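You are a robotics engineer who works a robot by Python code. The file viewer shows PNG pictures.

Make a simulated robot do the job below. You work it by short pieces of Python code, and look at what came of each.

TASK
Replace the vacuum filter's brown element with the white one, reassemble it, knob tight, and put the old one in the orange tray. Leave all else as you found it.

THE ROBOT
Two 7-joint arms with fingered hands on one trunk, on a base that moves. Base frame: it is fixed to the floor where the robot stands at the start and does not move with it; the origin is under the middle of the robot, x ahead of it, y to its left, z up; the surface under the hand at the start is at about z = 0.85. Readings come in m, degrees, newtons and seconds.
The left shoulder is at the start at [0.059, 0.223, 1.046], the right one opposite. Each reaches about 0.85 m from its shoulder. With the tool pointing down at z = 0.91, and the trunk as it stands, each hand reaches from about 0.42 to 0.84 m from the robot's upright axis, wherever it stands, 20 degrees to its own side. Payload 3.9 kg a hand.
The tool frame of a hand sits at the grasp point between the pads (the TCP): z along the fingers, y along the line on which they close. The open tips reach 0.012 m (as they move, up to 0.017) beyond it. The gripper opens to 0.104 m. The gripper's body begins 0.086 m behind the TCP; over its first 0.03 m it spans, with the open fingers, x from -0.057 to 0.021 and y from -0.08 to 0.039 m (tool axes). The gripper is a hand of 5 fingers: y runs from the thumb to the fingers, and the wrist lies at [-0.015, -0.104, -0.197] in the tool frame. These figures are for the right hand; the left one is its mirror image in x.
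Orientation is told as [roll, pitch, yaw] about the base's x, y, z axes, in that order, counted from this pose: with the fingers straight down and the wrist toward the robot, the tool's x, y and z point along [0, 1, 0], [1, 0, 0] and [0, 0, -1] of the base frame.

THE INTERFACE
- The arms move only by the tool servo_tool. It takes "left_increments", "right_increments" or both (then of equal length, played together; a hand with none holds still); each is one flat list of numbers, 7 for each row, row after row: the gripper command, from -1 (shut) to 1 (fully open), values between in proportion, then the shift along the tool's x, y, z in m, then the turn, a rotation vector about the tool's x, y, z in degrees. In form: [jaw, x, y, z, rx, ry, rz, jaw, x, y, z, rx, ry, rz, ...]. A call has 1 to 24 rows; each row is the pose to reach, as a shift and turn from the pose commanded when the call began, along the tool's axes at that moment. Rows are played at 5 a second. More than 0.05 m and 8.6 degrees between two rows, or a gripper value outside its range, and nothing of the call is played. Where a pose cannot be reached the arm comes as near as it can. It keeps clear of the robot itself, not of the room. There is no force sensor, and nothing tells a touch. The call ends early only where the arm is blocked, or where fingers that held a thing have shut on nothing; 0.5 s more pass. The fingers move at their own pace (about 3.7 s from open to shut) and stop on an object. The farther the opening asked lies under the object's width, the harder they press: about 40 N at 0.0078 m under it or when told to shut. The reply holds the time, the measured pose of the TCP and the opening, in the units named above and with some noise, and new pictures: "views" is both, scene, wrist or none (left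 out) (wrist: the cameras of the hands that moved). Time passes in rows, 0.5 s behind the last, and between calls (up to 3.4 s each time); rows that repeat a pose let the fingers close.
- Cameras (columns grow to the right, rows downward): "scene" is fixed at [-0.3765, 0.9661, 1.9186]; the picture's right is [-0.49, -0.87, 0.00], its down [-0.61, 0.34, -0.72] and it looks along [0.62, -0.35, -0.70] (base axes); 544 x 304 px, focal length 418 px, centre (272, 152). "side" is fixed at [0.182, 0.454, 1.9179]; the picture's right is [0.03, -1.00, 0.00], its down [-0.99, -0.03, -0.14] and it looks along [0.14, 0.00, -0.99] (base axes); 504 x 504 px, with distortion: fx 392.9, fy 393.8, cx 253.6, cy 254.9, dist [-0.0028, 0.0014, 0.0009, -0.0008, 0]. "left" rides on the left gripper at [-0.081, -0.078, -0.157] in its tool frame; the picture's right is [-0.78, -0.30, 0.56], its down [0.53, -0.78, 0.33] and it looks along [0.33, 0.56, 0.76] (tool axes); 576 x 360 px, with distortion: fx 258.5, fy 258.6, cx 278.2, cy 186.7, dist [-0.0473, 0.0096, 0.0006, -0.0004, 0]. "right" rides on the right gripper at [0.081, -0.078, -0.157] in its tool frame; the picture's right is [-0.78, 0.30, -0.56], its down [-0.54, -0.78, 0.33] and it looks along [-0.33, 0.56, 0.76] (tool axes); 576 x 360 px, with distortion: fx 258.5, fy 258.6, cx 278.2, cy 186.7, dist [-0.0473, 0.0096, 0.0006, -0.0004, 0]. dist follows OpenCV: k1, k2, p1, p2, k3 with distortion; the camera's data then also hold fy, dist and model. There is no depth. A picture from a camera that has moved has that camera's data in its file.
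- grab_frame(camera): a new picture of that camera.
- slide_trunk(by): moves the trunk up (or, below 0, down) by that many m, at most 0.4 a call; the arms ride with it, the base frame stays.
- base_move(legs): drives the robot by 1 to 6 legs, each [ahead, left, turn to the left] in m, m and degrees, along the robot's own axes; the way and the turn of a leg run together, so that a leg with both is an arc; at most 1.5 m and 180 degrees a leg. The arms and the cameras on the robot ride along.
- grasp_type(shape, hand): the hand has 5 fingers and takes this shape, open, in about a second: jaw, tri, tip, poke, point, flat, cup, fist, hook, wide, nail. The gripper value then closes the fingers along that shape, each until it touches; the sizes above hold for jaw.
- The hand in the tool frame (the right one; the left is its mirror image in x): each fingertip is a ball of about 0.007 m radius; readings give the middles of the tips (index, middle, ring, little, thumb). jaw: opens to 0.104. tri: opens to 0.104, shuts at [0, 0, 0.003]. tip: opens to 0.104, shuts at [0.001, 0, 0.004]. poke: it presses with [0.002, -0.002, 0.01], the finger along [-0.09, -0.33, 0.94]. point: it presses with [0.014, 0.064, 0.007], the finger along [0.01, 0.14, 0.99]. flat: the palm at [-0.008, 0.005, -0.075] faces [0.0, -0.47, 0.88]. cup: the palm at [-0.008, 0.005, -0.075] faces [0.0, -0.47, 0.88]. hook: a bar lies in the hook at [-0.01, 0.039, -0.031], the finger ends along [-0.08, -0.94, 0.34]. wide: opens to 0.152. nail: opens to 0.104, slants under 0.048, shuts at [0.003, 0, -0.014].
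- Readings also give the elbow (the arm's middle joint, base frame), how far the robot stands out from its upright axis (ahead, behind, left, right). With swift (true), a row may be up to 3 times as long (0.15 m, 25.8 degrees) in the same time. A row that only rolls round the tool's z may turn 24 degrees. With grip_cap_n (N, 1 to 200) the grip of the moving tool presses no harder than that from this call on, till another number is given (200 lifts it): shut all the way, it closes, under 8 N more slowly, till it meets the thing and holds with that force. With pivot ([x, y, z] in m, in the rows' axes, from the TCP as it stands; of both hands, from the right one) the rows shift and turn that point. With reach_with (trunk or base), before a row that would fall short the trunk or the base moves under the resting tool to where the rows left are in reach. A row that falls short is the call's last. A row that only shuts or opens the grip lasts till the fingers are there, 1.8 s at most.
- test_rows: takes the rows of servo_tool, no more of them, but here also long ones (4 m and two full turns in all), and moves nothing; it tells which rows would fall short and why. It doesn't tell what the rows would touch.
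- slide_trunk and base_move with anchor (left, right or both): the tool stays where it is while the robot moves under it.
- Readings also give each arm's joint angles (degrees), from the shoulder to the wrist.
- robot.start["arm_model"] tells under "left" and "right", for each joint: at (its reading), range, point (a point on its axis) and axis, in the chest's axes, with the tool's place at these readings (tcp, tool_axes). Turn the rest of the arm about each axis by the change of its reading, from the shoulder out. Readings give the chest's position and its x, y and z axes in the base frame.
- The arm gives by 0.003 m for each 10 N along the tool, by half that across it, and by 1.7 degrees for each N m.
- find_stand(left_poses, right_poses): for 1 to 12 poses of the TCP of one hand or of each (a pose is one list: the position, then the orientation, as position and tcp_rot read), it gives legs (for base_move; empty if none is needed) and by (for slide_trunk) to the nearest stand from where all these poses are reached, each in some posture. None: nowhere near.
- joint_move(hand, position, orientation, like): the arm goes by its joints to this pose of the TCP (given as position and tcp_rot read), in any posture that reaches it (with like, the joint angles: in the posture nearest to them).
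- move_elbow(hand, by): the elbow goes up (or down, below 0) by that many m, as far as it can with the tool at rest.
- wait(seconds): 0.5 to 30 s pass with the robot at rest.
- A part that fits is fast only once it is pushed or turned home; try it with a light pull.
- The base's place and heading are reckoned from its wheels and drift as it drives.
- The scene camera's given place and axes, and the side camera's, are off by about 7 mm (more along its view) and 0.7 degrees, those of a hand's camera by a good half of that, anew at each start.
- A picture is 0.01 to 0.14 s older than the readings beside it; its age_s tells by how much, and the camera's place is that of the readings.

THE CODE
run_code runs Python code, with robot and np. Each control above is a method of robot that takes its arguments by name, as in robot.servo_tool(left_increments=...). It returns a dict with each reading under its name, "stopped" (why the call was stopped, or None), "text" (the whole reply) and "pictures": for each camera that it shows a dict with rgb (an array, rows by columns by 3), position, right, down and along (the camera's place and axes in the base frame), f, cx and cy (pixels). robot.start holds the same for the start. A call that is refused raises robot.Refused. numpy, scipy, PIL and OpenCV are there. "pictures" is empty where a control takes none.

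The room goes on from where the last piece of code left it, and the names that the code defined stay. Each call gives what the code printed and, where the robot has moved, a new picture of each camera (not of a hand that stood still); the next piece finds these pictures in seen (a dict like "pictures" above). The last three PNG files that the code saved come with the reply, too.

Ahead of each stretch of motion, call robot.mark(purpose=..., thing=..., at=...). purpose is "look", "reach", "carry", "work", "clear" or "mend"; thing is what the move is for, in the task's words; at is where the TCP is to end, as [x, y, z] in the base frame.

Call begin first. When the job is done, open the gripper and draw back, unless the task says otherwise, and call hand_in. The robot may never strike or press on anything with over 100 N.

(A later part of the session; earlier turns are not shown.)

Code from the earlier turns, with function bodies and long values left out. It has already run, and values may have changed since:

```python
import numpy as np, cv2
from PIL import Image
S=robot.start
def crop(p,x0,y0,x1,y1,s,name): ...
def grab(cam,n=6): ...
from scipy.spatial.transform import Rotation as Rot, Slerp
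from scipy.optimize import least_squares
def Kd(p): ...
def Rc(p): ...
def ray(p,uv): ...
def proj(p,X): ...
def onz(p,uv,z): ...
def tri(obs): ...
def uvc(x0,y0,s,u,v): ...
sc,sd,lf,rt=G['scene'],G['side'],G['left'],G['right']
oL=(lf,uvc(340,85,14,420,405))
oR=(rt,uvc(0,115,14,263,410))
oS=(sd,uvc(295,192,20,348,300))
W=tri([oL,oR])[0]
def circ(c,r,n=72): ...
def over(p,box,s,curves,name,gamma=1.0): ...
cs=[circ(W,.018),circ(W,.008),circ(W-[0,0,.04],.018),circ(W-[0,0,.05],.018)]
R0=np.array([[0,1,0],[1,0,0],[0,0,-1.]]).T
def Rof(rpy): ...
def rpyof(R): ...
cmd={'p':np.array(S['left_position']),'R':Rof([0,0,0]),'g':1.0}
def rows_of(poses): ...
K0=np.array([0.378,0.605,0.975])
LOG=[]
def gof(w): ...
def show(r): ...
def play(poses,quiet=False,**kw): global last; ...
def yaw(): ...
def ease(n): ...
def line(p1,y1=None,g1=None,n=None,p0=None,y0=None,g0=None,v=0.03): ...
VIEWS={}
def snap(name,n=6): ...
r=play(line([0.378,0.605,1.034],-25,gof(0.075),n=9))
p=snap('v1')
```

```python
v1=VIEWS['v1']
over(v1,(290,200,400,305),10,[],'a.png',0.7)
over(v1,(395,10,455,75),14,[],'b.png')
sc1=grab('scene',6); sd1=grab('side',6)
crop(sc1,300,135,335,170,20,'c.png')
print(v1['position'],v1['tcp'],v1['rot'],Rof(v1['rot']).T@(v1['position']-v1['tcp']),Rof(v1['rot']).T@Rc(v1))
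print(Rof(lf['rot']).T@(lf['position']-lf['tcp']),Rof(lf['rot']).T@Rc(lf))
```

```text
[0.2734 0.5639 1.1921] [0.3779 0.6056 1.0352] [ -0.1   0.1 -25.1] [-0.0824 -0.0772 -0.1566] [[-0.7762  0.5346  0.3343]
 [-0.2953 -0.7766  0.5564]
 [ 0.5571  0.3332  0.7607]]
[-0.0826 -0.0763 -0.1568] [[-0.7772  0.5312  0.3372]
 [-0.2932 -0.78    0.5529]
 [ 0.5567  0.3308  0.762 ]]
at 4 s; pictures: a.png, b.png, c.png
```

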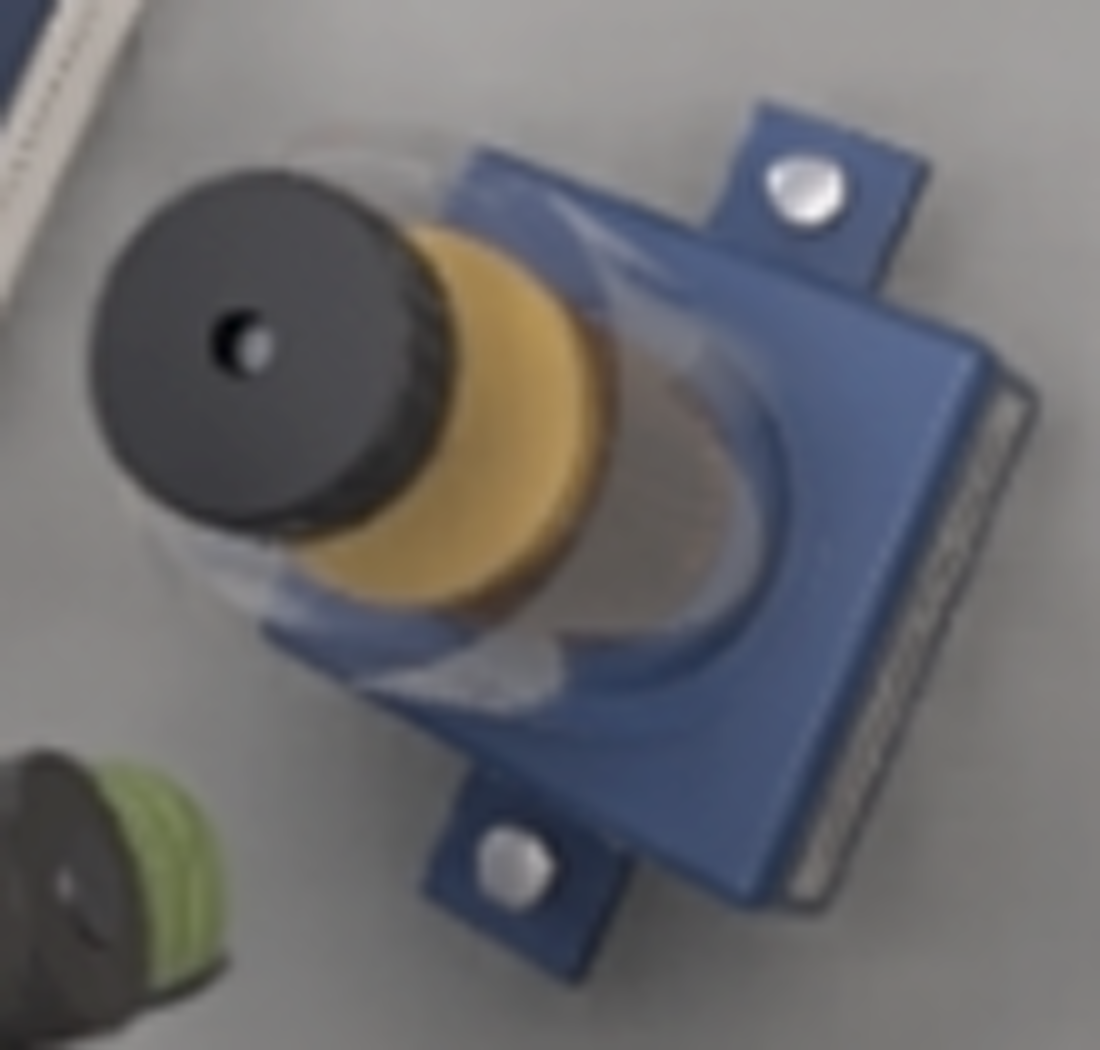

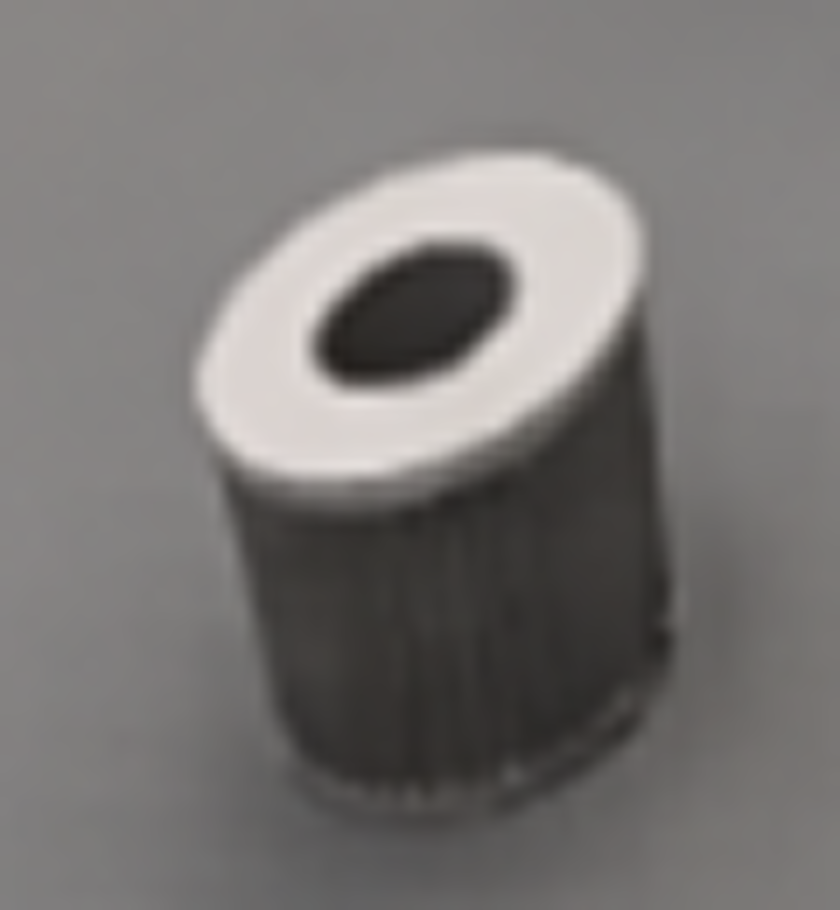

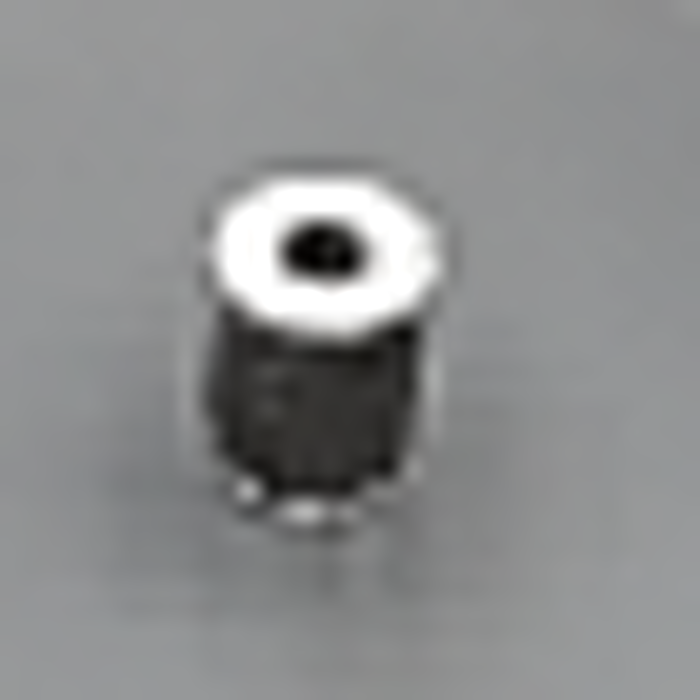

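```python
VIEWS.update(sc=sc,sd=sd,rt=rt)
OBS=[('sc','K',uvc(228,168,18,460,207)),('sd','K',uvc(175,210,18,374,358)),('v1','K',uvc(290,200,10,243,343)),
('sc','bL',uvc(228,168,18,280,822)),('sd','bL',uvc(175,210,18,186,600)),('v1','bL',uvc(290,200,10,515,867)),
('sc','bR',uvc(228,168,18,680,520)),('sd','bR',uvc(175,210,18,801,468)),('v1','bR',uvc(290,200,10,805,189)),
('sc','c1',uvc(228,168,18,470,808)),('sd','c1',uvc(175,210,18,283,772)),('v1','c1',uvc(290,200,10,742,908)),
('sd','c2',uvc(175,210,18,745,680)),('v1','c2',uvc(290,200,10,985,345)),
('sd','c3',uvc(175,210,18,655,225)),('v1','c3',uvc(290,200,10,478,145)),
('v0','W',oL[1]),('rt','W',oR[1]),('sd','W',oS[1]),('v1','W',uvc(395,10,14,416,314)),('sc','W',uvc(300,135,20,323,251)),
('sd','bt',uvc(0,80,5,1008,72)),('sc','bt',uvc(90,85,6,763,53)),('v1','bt',uvc(0,0,2,248,136)),('v0','bt',(101,73.5)),
('sd','bf',uvc(0,80,5,1121,574)),('sc','bf',uvc(90,85,6,970,533)),('v1','bf',uvc(0,0,2,630,349))]
def adj(p,d):
    q=dict(p); R=Rc(p); q['position']=np.array(p['position'])+R@d[:3]; R2=R@Rot.from_rotvec(d[3:]).as_matrix()
    q['right'],q['down'],q['along']=R2.T; return q
def camid(v): return {'sc':0,'sd':1,'rt':2}.get(v,3)
def bundle(OBS,extra=None,verbose=True):
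    names=sorted({o[1] for o in OBS})
    X0=[]
    for n in names:
        ob=[(VIEWS[v],uv) for v,m,uv in OBS if m==n]
        X0.append(tri(ob)[0] if len(ob)>1 else onz(*ob[0],0.98))
    def res(x):
        D=x[:24].reshape(4,6); X=dict(zip(names,x[24:].reshape(-1,3))); out=[]
        A={v:adj(VIEWS[v],D[camid(v)]) for v in {o[0] for o in OBS}}
        for v,n,uv in OBS: out+=list((proj(A[v],X[n])[0]-uv)/(0.8 if n in('bt','bf','c1','c2','c3') else 0.4))
        for i in range(4):
            k=1 if i<2 else .55
            out+=list(D[i,:3]/(np.array([.004,.004,.007])*k))+list(D[i,3:]/(np.radians(.45)*k))
        out+=[(X['bL'][2]-X['bR'][2])/.0003]+list(((X['bL']+X['bR'])/2-X['K'])[:2]/.0004)
        if extra: out+=extra(X)
        return np.array(out)
    s=least_squares(res,np.r_[np.zeros(24),np.ravel(X0)],x_scale=0.001)
    sg=np.sqrt(np.diag(np.linalg.inv(s.jac.T@s.jac)))
    D=s.x[:24].reshape(4,6); X=dict(zip(names,s.x[24:].reshape(-1,3)))
    if verbose:
        print('cost',s.cost,len(OBS)); print(np.c_[D[:,:3]*1000,np.degrees(D[:,3:])],sg[18:24]*1000)
        for i,n in enumerate(names): print(n,X[n],sg[24+3*i:27+3*i]*1000)
        print([(o[0],o[1],np.round(s.fun[2*i:2*i+2],1)) for i,o in enumerate(OBS) if np.abs(s.fun[2*i:2*i+2]).max()>1.5])
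    return D,X
D,X=bundle(OBS)
a=adj(v1,D[3]); K=X['K']
def ax(z): return np.array([K[0],K[1],z])
over(a,(290,200,400,305),10,[circ(K,.016),circ(K-[0,0,.014],.016),circ(K-[0,0,.014],.025),circ(ax(X['c1'][2]),.025)],'a.png',0.7)
over(adj(sc,D[0]),(228,168,280,226),18,[circ(K,.016),circ(K-[0,0,.014],.016),circ(K-[0,0,.014],.025),circ(ax(X['c1'][2]),.025)],'b.png',0.7)
W=X['W'];over(a,(395,10,455,75),14,[circ(W,.019),circ(W,.0085),circ(W-[0,0,.05],.019)],'c.png')
```

```text
cost 9.388654551250202 28
[[ 0.2753 -0.0522  4.2692 -0.1546  0.2868  0.5079]
 [ 1.1788 -1.0465  9.4117  0.2536  0.129   0.5312]
 [ 0.8166  1.7722  3.5207 -0.1292  0.1325 -0.1124]
 [-0.8885  0.7979 -7.7931 -0.0236 -0.0817 -0.21  ]] [1.682  1.7504 2.6389 3.259  3.4379 3.0178]
K [0.3827 0.5971 0.9818] [2.1624 1.7078 3.4539]
W [0.4678 0.3055 0.9036] [1.3452 1.5783 2.9766]
bL [0.3712 0.6435 0.8596] [2.1896 1.9173 4.1943]
bR [0.3943 0.5508 0.8596] [2.1887 1.7654 4.1965]
bf [0.5095 0.5422 0.8581] [3.8993 2.05   6.2035]
bt [0.654  0.5776 1.116 ] [2.2216 1.7772 3.0537]
c1 [0.3412 0.6229 0.8836] [2.427  2.0837 5.7384]
c2 [0.3555 0.5552 0.8907] [ 4.0896  1.9272 13.852 ]
c3 [0.4249 0.5715 0.8822] [4.5065 2.0046 9.6061]
[]
at 4 s; pictures: a.png, b.png, c.png
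```

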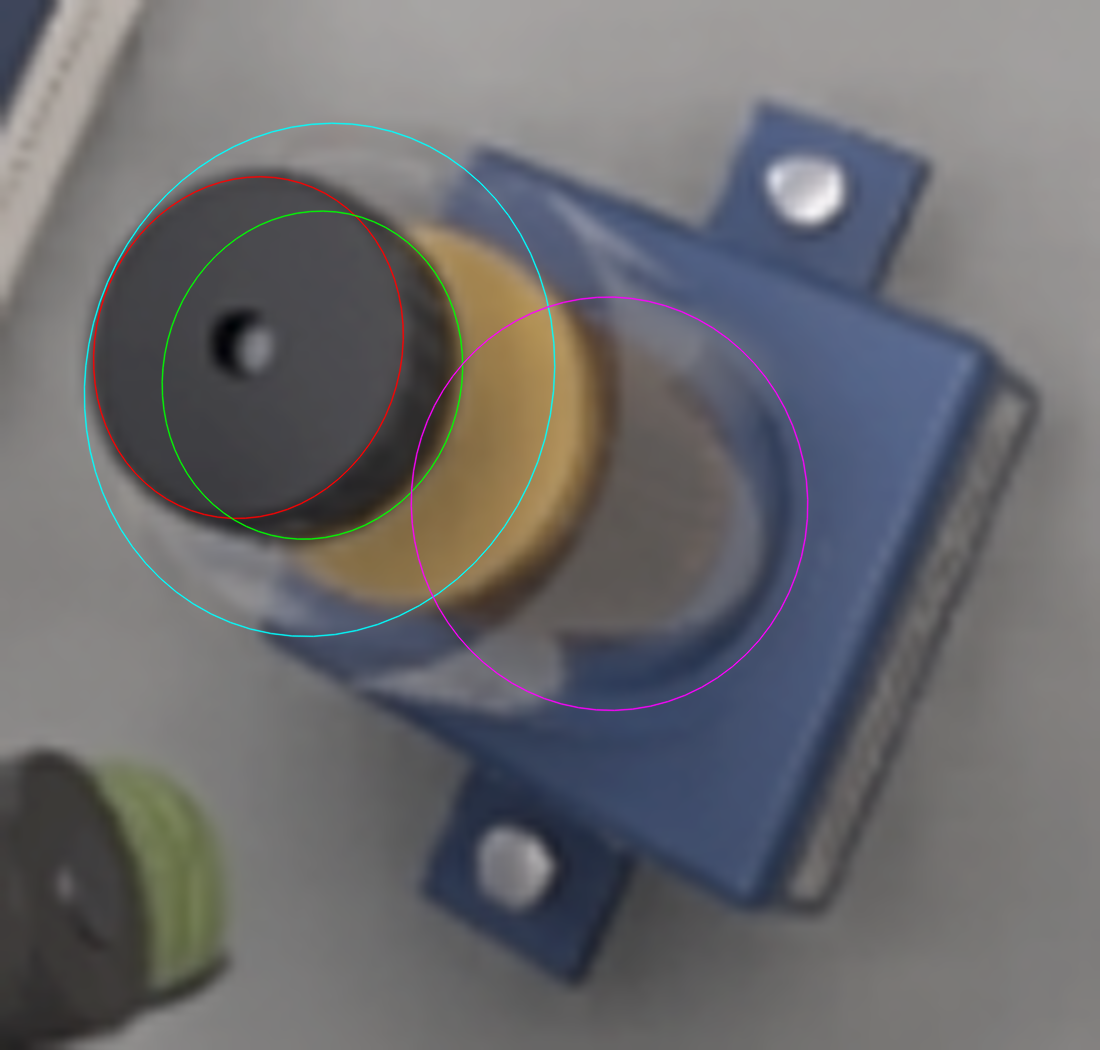

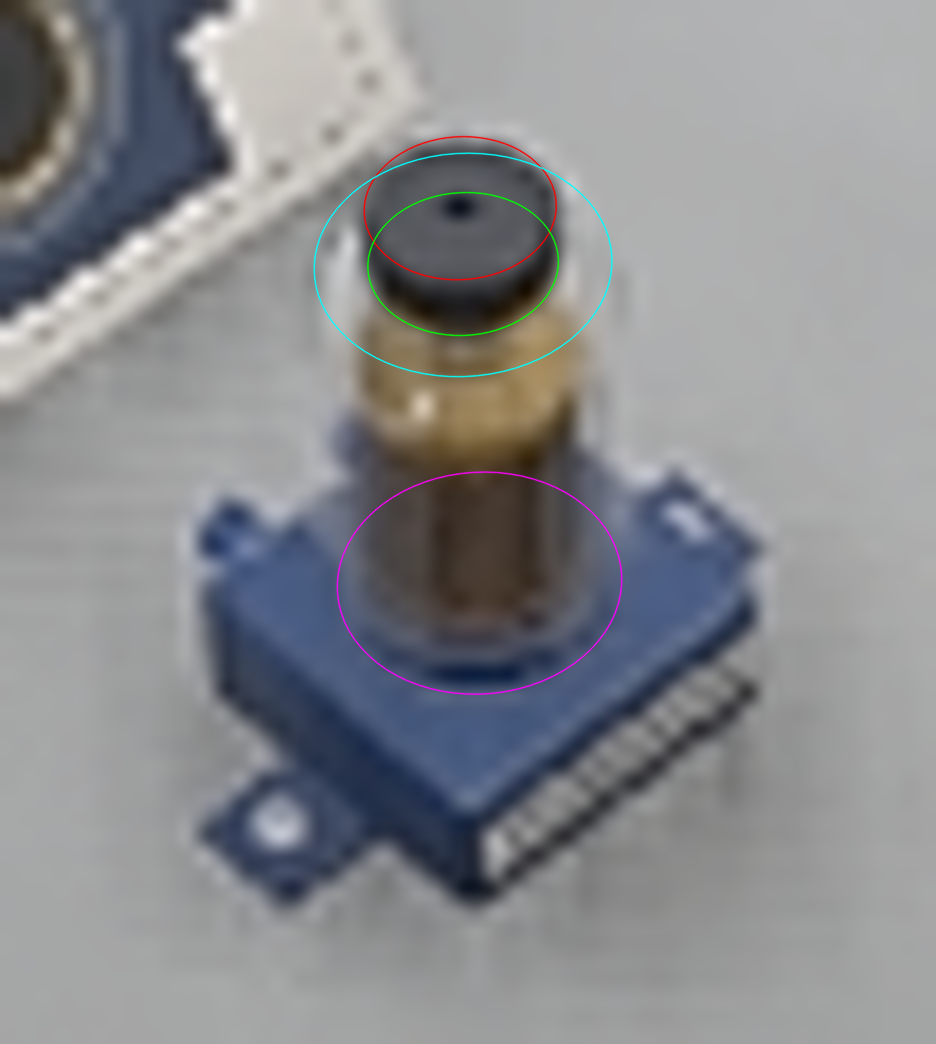

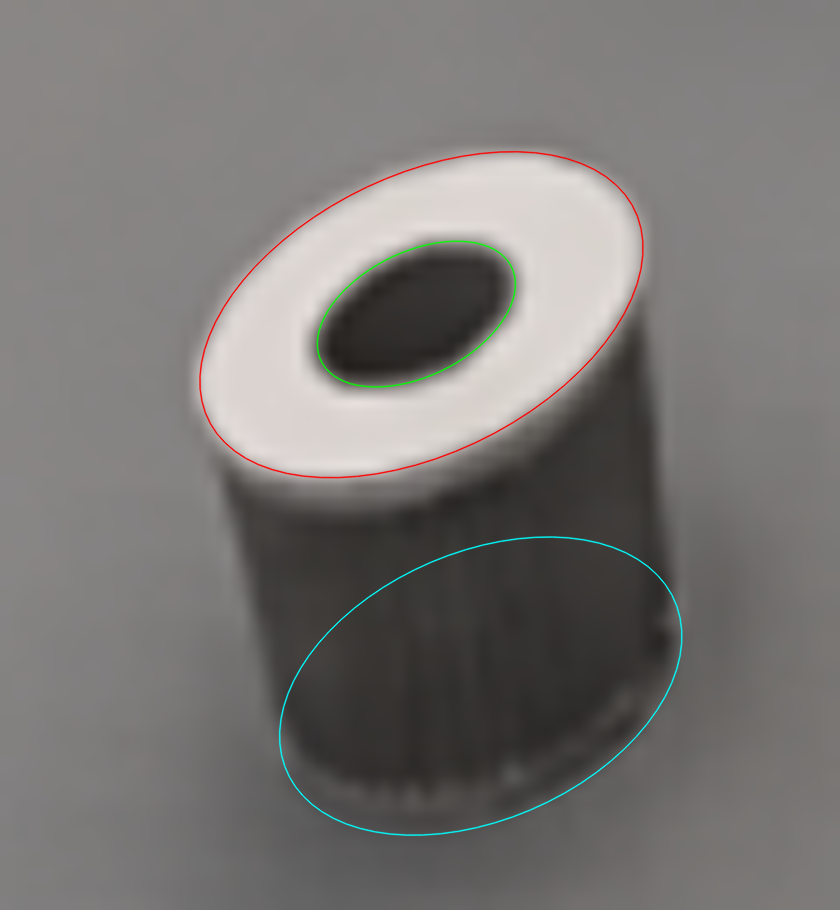

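```python
def ball(p,c,r):
    v=c-np.array(p['position']); v/=np.linalg.norm(v); e1=np.cross(v,[0,0,1]); e1/=np.linalg.norm(e1); e2=np.cross(v,e1)
    a=np.linspace(0,2*np.pi,60); return c+r*(np.outer(np.cos(a),e1)+np.outer(np.sin(a),e2))
def tipsw(p): return p['tcp']+p['tips']@Rof(p['rot']).T
over(v1,(220,140,330,315),6,[ball(v1,t,.007) for t in tipsw(v1)],'a.png',0.7)
over(a,(220,140,330,315),6,[ball(a,t,.007) for t in tipsw(v1)],'b.png',0.7)
```

```text
at 4 s; pictures: a.png, b.png
```

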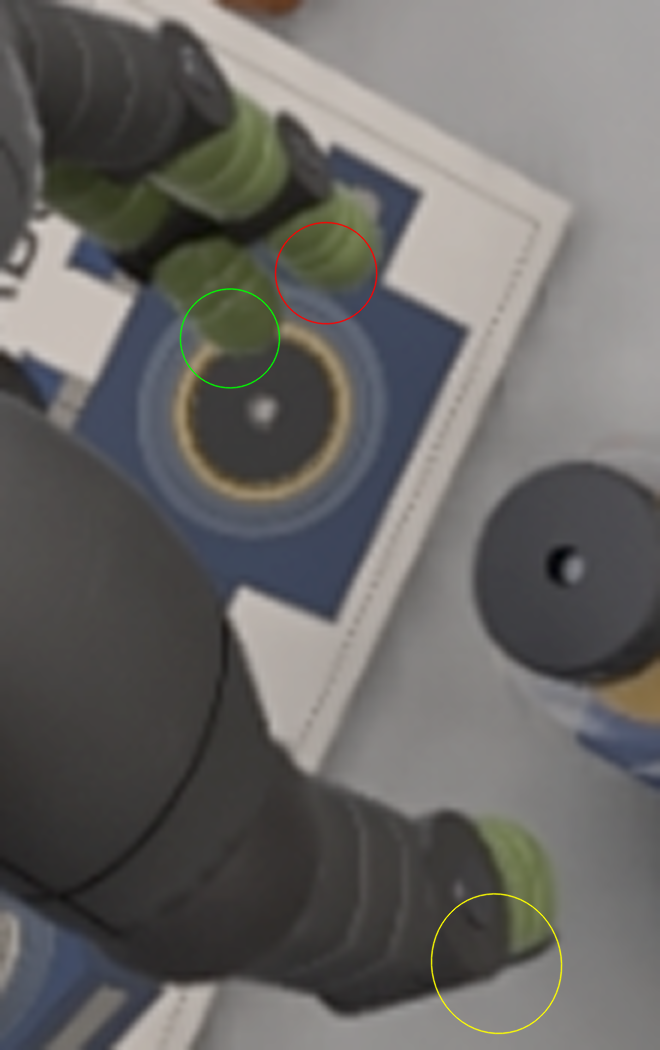

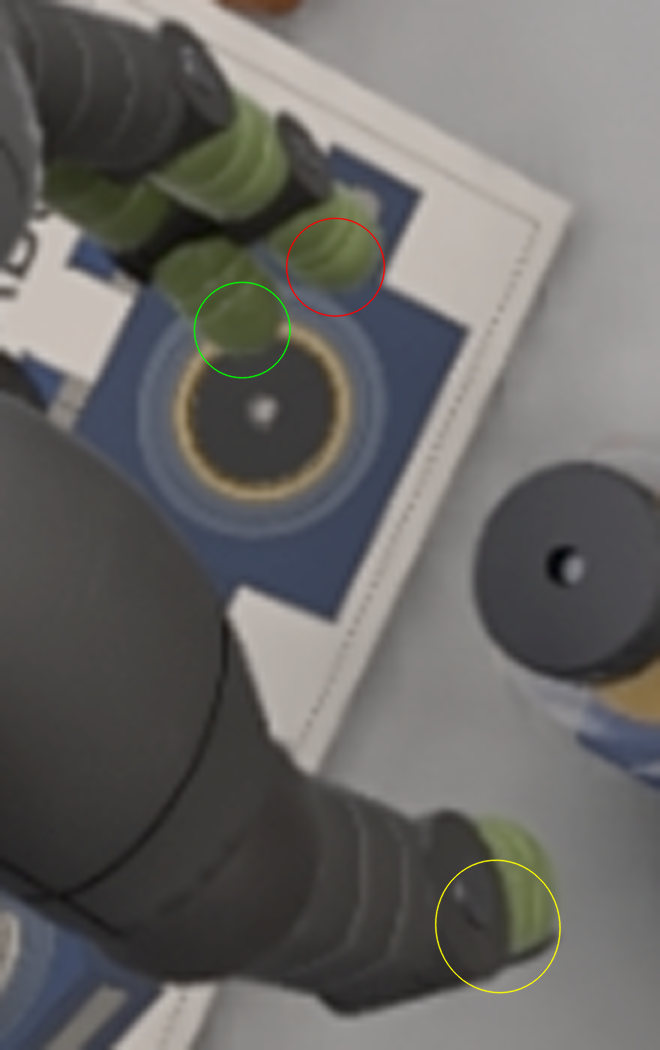

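```python
a0=adj(lf,D[3])
over(a0,(220,140,340,335),6,[ball(a0,t,.007) for t in tipsw(lf)],'a.png',0.7)
over(lf,(0,60,290,240),4,[],'b.png')
over(v1,(30,55,320,235),4,[],'c.png')
```

```text
at 4 s; pictures: a.png, b.png, c.png
```

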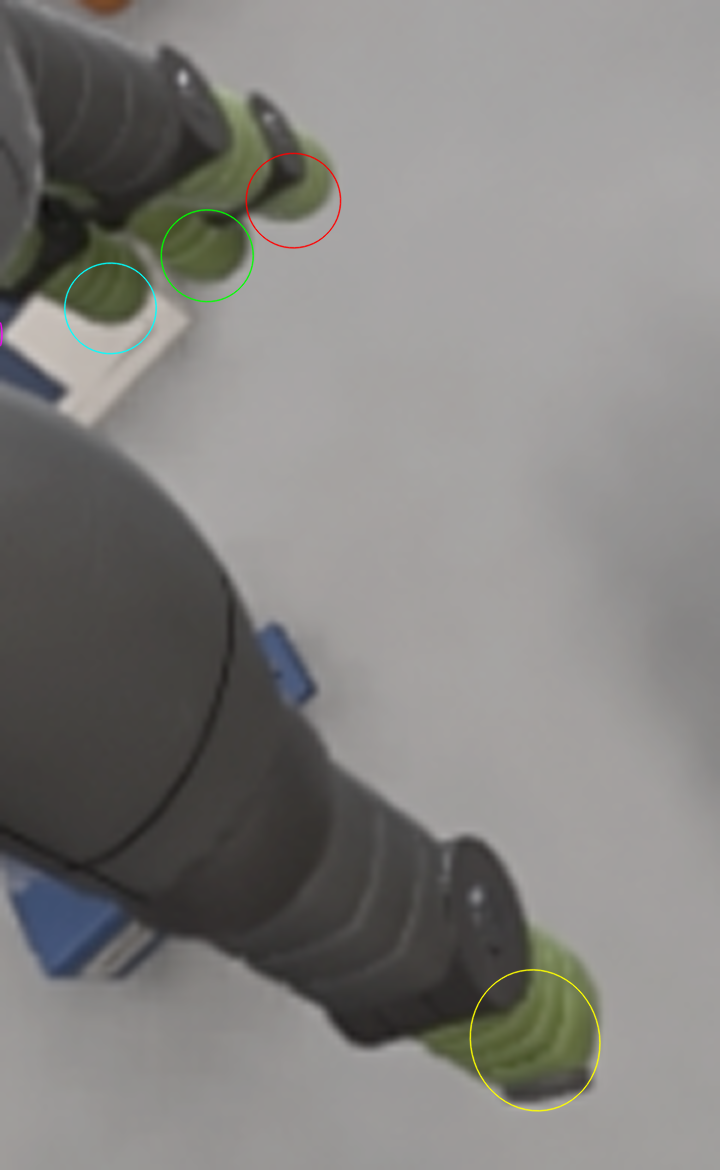

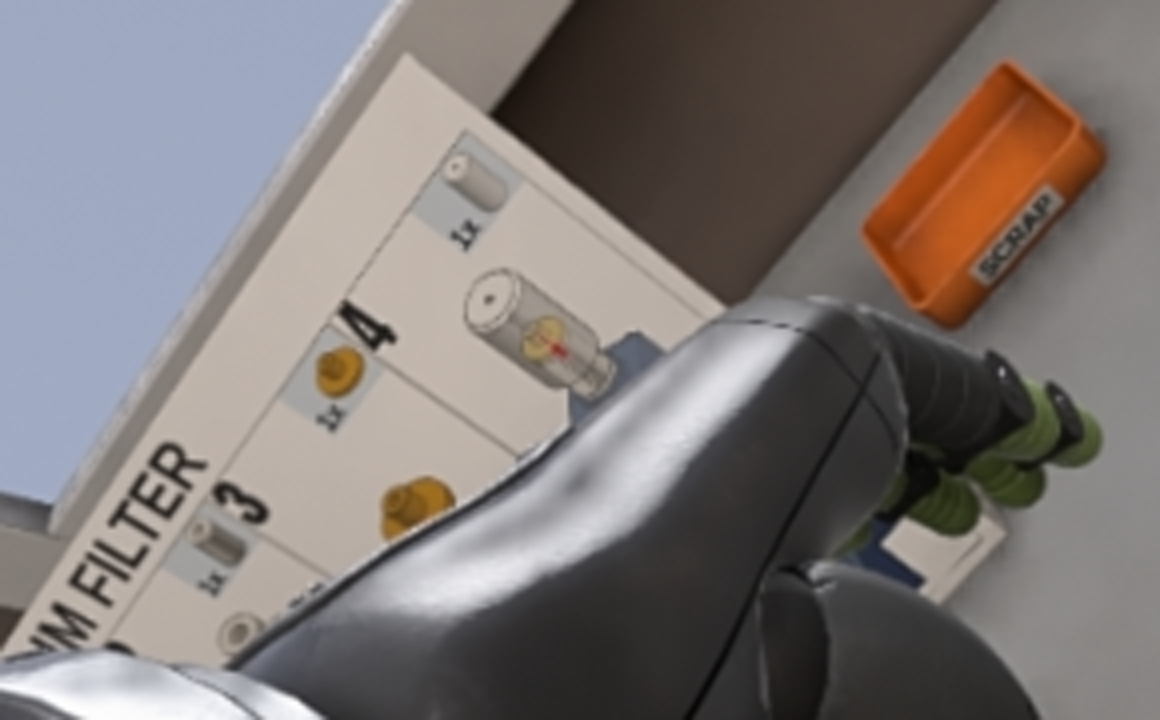

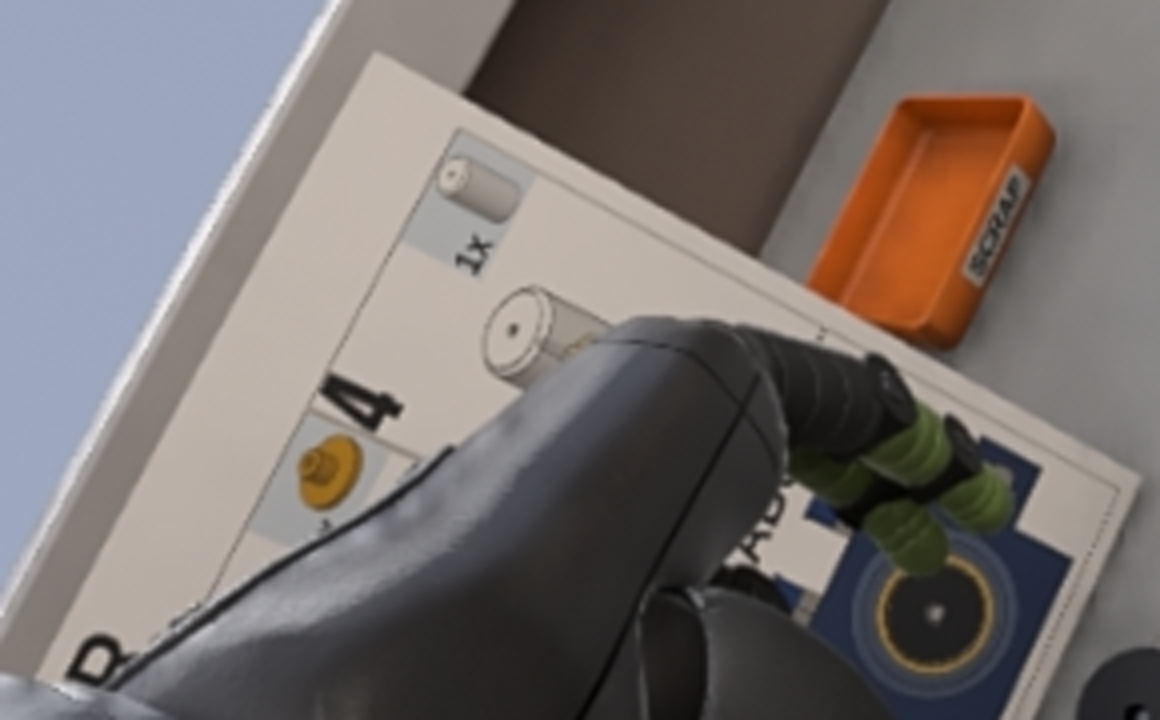

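```python
OBS=[o for o in OBS if not(o[1] in('bt','bf') and o[0] in('v0','v1'))]
f0=lambda u,v:uvc(0,60,4,u,v); f1=lambda u,v:uvc(30,55,4,u,v)
OBS+=[('v0','bt',f0(407,53)),('v1','bt',f1(375,51)),('v0','bf',f0(1007,533)),('v1','bf',f1(1141,477)),
('v0','d1',f0(489,300)),('v1','d1',f1(513,330)),('sd','d1',uvc(0,80,5,920,243)),('v0','d2',f0(465,130)),('v1','d2',f1(458,128)),
('v0','t1',f0(1007,62)),('v1','t1',f1(898,97))]
TIP=[('v0',0,uvc(220,140,6,291,176),1.),('v0',1,uvc(220,140,6,204,238),1.),('v0',2,uvc(220,140,6,107,280),1.),('v0',4,uvc(220,140,6,537,1020),2.),
('v1',0,uvc(220,140,6,335,243),1.),('v1',1,uvc(220,140,6,240,308),1.),('v1',4,uvc(220,140,6,495,890),2.5)]
Ct=np.array([-0.0825,-0.0768,-0.1567]); CR=Rot.from_matrix([Rof(v['rot']).T@Rc(v) for v in (lf,v1)]).mean().as_matrix()
def handcam(p,d,e=np.zeros(6),tcp=None,R=None):
    R=Rof(p['rot']) if R is None else R; t=p['tcp'] if tcp is None else tcp
    R=Rot.from_rotvec(e[3:]).as_matrix()@R; t=t+e[:3]
    q=dict(p); q['position']=t+R@(Ct+CR@d[:3]); q['right'],q['down'],q['along']=(R@CR@Rot.from_rotvec(d[3:]).as_matrix()).T; q['Rt']=R;q['tt']=t
    return q
def bundle(OBS,extra=None,verbose=True):
    names=sorted({o[1] for o in OBS}); vs=sorted({o[0] for o in OBS}); hv=[v for v in vs if camid(v)==3]; nh=len(hv)*6
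    X0=[]
    for n in names:
        ob=[(VIEWS[v],uv) for v,m,uv in OBS if m==n]
        X0.append(tri(ob)[0] if len(ob)>1 else onz(*ob[0],0.98))
    def cams(x):
        D=x[:24].reshape(4,6); E=x[24:24+nh].reshape(-1,6)
        return D,E,{v:(handcam(VIEWS[v],D[3],E[hv.index(v)]) if v in hv else adj(VIEWS[v],D[camid(v)])) for v in vs}
    def res(x):
        D,E,A=cams(x); X=dict(zip(names,x[24+nh:].reshape(-1,3))); out=[]
        for v,n,uv in OBS: out+=list((proj(A[v],X[n])[0]-uv)/(0.7 if n in('bt','bf','c1','c2','c3','t1') else 0.3))
        for v,i,uv,sg in TIP: out+=list((proj(A[v],A[v]['tt']+A[v]['Rt']@VIEWS[v]['tips'][i])[0]-uv)/sg/1.3)
        for i in range(4):
            k=1 if i<2 else .6
            out+=list(D[i,:3]/(np.array([.004,.004,.008])*k))+list(D[i,3:]/(np.radians(.5)*k))
        out+=list((E/np.r_[[.0004]*3,[np.radians(.12)]*3]).ravel())
        out+=[(X['bL'][2]-X['bR'][2])/.0003]+list(((X['bL']+X['bR'])/2-X['K'])[:2]/.0004)
        if extra: out+=extra(X)
        return np.array(out)
    s=least_squares(res,np.r_[np.zeros(24+nh),np.ravel(X0)],x_scale=0.001)
    sg=np.sqrt(np.diag(np.linalg.inv(s.jac.T@s.jac)))
    D,E,A=cams(s.x); X=dict(zip(names,s.x[24+nh:].reshape(-1,3)))
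    if verbose:
        print('cost',s.cost,len(OBS)); print(np.c_[D[:,:3]*1000,np.degrees(D[:,3:])],sg[18:24]*1000)
        print(hv,np.c_[E[:,:3]*1000,np.degrees(E[:,3:])].round(2))
        for i,n in enumerate(names): print(n,X[n],(sg[24+nh+3*i:27+nh+3*i]*1000).round(1))
        print([(o[0],o[1],np.round(s.fun[2*i:2*i+2],1)) for i,o in enumerate(OBS+TIP) if np.abs(s.fun[2*i:2*i+2]).max()>1.5])
    return D,X,A
D,X,A=bundle(OBS)
```

```text
cost 11.265267272230837 36
[[-0.2328 -0.1558  2.386  -0.2968  0.2449  0.516 ]
 [ 0.1036  0.1208  6.4895  0.2301  0.0841  0.3422]
 [ 0.7205  2.2326  4.4839 -0.1984  0.1548 -0.1809]
 [-1.2147  3.6527 -6.8094 -0.0946  0.0529 -0.2361]] [0.8745 0.8706 1.9615 3.2633 3.3429 3.2307]
['v0', 'v1'] [[ 0.24 -0.02  0.08 -0.03 -0.07 -0.02]
 [-0.22  0.08 -0.03  0.01  0.05  0.02]]
K [0.3811 0.5998 0.9804] [1.6 0.8 2.4]
W [0.4687 0.3062 0.8986] [1.5 1.1 2. ]
bL [0.3694 0.6463 0.8572] [1.7 1.1 3. ]
bR [0.3927 0.5535 0.8573] [1.6 0.9 3. ]
bf [0.5094 0.5445 0.8535] [2.2 1.2 3. ]
bt [0.6557 0.5805 1.113 ] [2.3 1.2 1.9]
c1 [0.3394 0.6256 0.8817] [1.9 1.3 4.7]
c2 [0.3542 0.5578 0.8876] [ 3.5  1.1 12.2]
c3 [0.4239 0.5744 0.8785] [3.9 1.2 8.3]
d1 [0.6049 0.6286 1.051 ] [1.9 1.  1.8]
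d2 [0.6376 0.5853 1.087 ] [2.2 1.1 1.8]
t1 [0.7716 0.4455 0.875 ] [5.8 1.8 4.2]
[]
at 4 s; pictures: none, as the robot has not moved
```

```python
robot.mark(purpose='reach',thing='knob',at=[0.381,0.600,0.981])
r=play(line([0.381,0.5998,0.981],-50,gof(0.052),n=6))
v2=snap('v2'); a=handcam(v2,D[3]); K=X['K']
over(a,(230,160,380,310),7,[circ(K,.0165),circ(K-[0,0,.013],.0165),[K],[X['bL']],[X['bR']]],'a.png',0.7)
crop(v2,0,0,576,360,2,'b.png')
print(Rof(v2['rot']).T@(v2['position']-v2['tcp']))
```

```text
stopped None t 5.7 pos [0.3796, 0.5978, 0.9841] rot [-0.1, 0.0, -49.9] open 0.0512
  cmd [0.381  0.5998 0.981 ] [  0.   0. -50.] err mm [-1.4 -2.   3.1]
  tips [[-0.0075, 0.0327, 0.0045], [0.0091, 0.0328, 0.0034], [0.025, -0.0068, -0.055], [0.036, -0.008, -0.0612], [0.0, -0.0338, 0.0023]] 
  q [60.5, 86.6, -18.0, 66.3, 110.4, -104.6, -61.8] elbow [0.0923, 0.5515, 1.046]
[-0.0813 -0.0758 -0.1557]
at 6 s; pictures: scene, left, side, a.png, b.png
```

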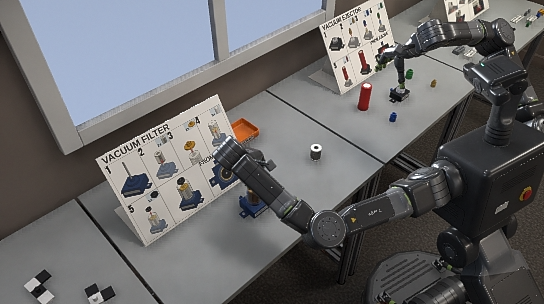

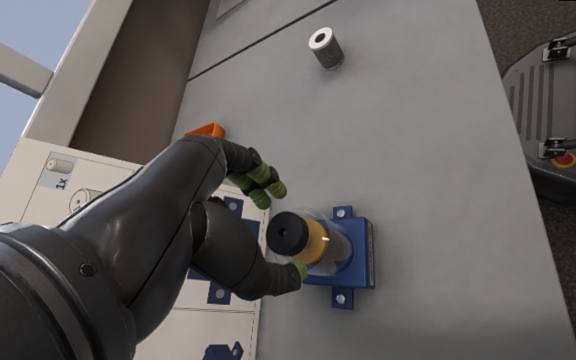

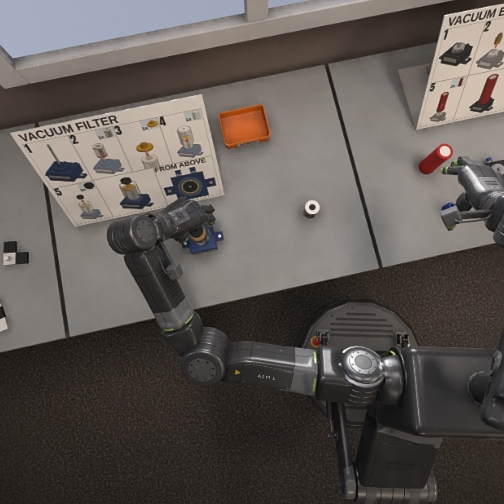

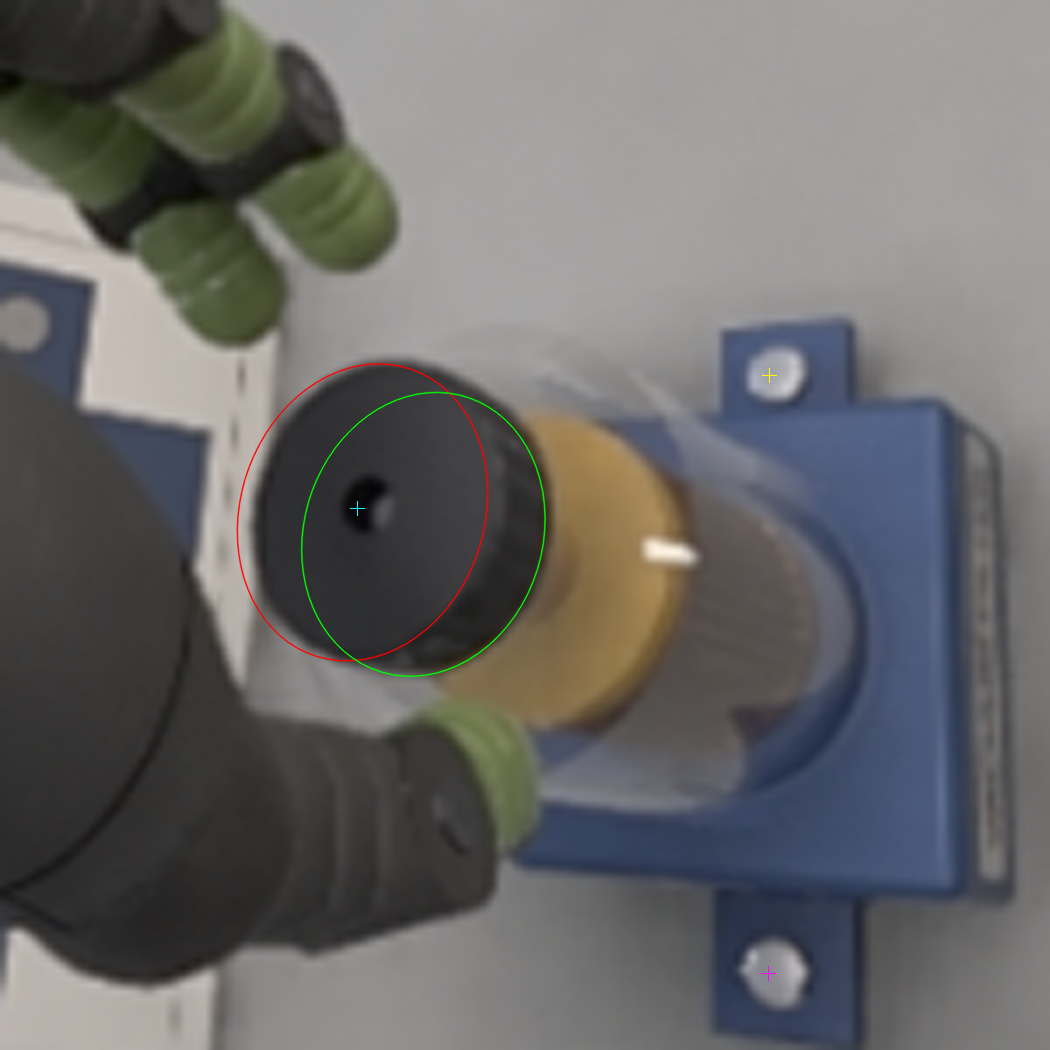

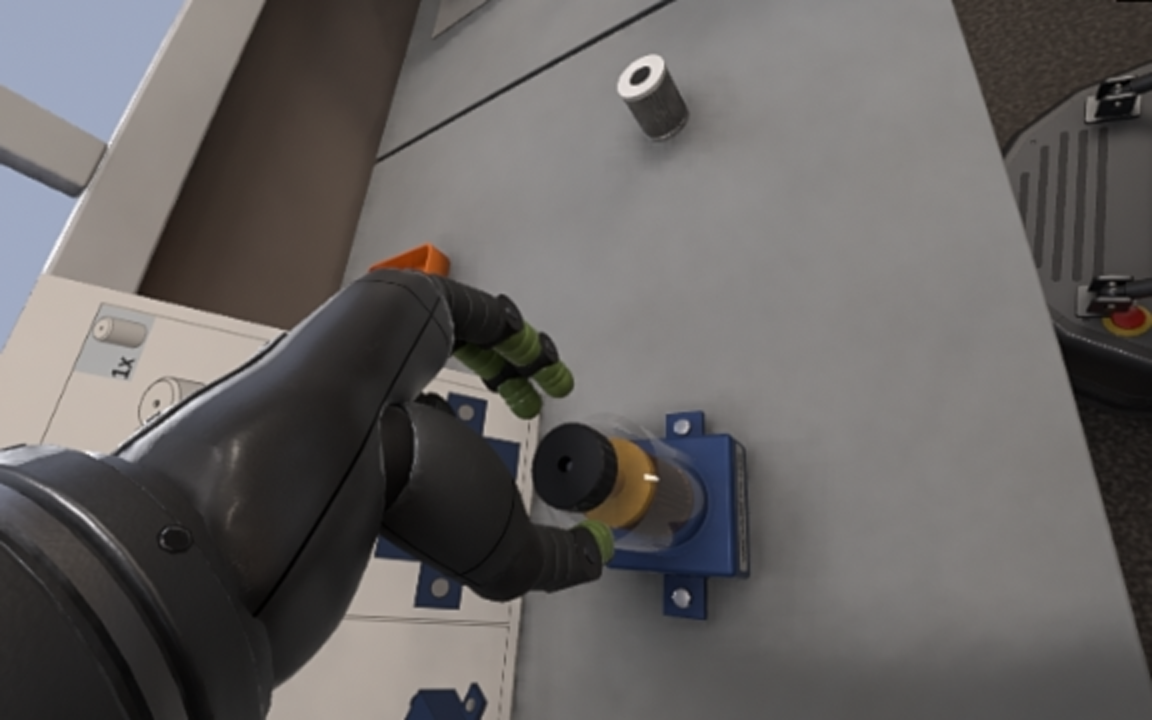

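```python
print(last['text'])
print(last['pictures'].keys(), v2['position'], seen['left']['position'])
r=robot.grab_frame(camera='left'); print(r.keys(), r['pictures']['left']['position'])
r=robot.wait(seconds=0.5); print(r['text'])
r2=robot.grab_frame(camera='left'); print(r2['pictures']['left']['position'])
```

```text
t: 5.7
left_position: [0.3796, 0.5978, 0.9841]
left_tcp_rot: [-0.1, 0.0, -49.9]
left_opening: 0.0512
left_shape: tri
left_fingertips: [[-0.0075, 0.0327, 0.0045], [0.0091, 0.0328, 0.0034], [0.025, -0.0068, -0.055], [0.036, -0.008, -0.0612], [0.0, -0.0338, 0.0023]]
left_joint angles: [60.5, 86.6, -18.0, 66.3, 110.4, -104.6, -61.8]
left_elbow: [0.0923, 0.5515, 1.046]
right_position: [0.4334, 0.0583, 1.1324]
right_tcp_rot: [-0.1, 0.1, 0.0]
right_opening: 0.1038
right_shape: jaw
right_fingertips: [[0.0062, 0.0583, 0.0022], [-0.0111, 0.0596, 0.0043], [-0.0281, 0.0585, 0.0006], [-0.0443, 0.0564, -0.019], [-0.0002, -0.059, 0.0016]]
right_joint angles: [136.1, 8.2, -77.4, 91.0, -90.5, 102.5, -97.4]
right_elbow: [0.3229, -0.253, 1.244]
left joints allow a turn about the tool's z of: [10.0, -250.0]
trunk travel left (down, up): [-0.171, 0.22]
robot x, y, heading: [0.0017, -0.0051, 0.0]
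stands out: [0.509, 0.425, 0.746, 0.309]
chest position: [0.0207, 0.0028, 1.0529]
chest axes: [[0.9849, -0.0005, -0.1734], [0.0, 1.0, -0.0028], [0.1734, 0.0027, 0.9849]]
dict_keys([]) [0.2688 0.6036 1.1399] [0.2688 0.6036 1.1399]
dict_keys(['stopped', 'text', 'taken', 'pictures']) [0.2688 0.6036 1.1399]
t: 6.2
left_position: [0.3799, 0.5981, 0.984]
left_tcp_rot: [-0.1, -0.1, -49.8]
left_opening: 0.0512
left_shape: tri
left_fingertips: [[-0.0075, 0.0327, 0.0045], [0.0091, 0.0328, 0.0034], [0.025, -0.0068, -0.055], [0.036, -0.008, -0.0612], [0.0, -0.0338, 0.0023]]
left_joint angles: [60.6, 86.5, -17.9, 66.1, 110.3, -104.7, -61.8]
left_elbow: [0.0934, 0.5518, 1.042]
right_position: [0.4334, 0.0583, 1.1324]
right_tcp_rot: [-0.1, 0.1, 0.0]
right_opening: 0.1038
right_shape: jaw
right_fingertips: [[0.0062, 0.0583, 0.0022], [-0.0111, 0.0596, 0.0043], [-0.0281, 0.0585, 0.0006], [-0.0443, 0.0564, -0.019], [-0.0002, -0.059, 0.0016]]
right_joint angles: [136.1, 8.2, -77.4, 91.0, -90.5, 102.5, -97.4]
right_elbow: [0.3229, -0.253, 1.244]
trunk travel left (down, up): [-0.171, 0.22]
robot x, y, heading: [0.0017, -0.0051, 0.0]
stands out: [0.509, 0.425, 0.746, 0.309]
chest position: [0.0207, 0.0028, 1.0529]
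chest axes: [[0.9849, -0.0005, -0.1734], [0.0, 1.0, -0.0028], [0.1734, 0.0027, 0.9849]]
[0.269  0.6039 1.1397]
at 6 s; pictures: scene, side
```

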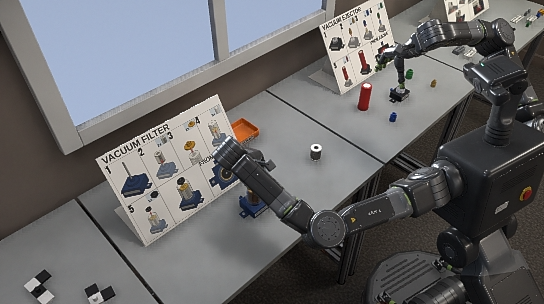

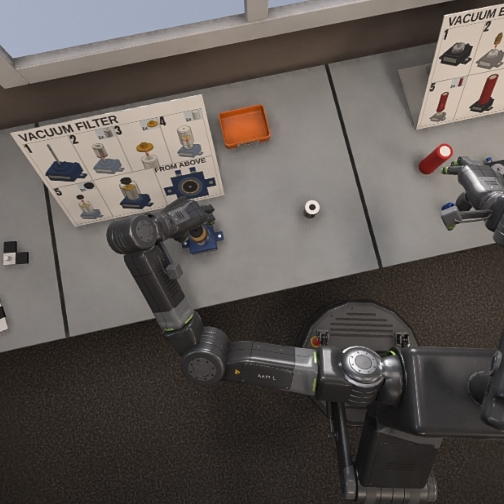

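```python
last=r
t=robot.test_rows(left_increments=[cmd['g'],0,0,0,0,0,0]); print(t['text'],t.keys())
tp=np.array(r['left_fingertips'])
print(cmd['p']+tp@cmd['R'].T); print(np.array(r['left_position'])+tp@Rof(r['left_tcp_rot']).T)
over(v2,(295,15,355,80),14,[],'a.png'); over(v2,(10,125,110,215),10,[],'b.png')
```

```text
every row is in reach
left fingertips at the last pose, as now bent (base frame): [[0.397, 0.568, 0.979], [0.41, 0.579, 0.979], [0.396, 0.62, 1.038], [0.404, 0.628, 1.045], [0.36, 0.625, 0.98]] dict_keys(['stopped', 'text', 'every row is in reach', 'left fingertips at the last pose, as now bent (base frame)', 'pictures'])
[[0.3963 0.5699 0.9765]
 [0.4091 0.5805 0.9776]
 [0.3958 0.6211 1.036 ]
 [0.4034 0.6291 1.0422]
 [0.3593 0.6257 0.9787]]
[[0.3953 0.5683 0.9796]
 [0.408  0.5789 0.9806]
 [0.3946 0.6196 1.0389]
 [0.4022 0.6276 1.0451]
 [0.3581 0.6239 0.9816]]
at 6 s; pictures: scene, side, a.png, b.png
```

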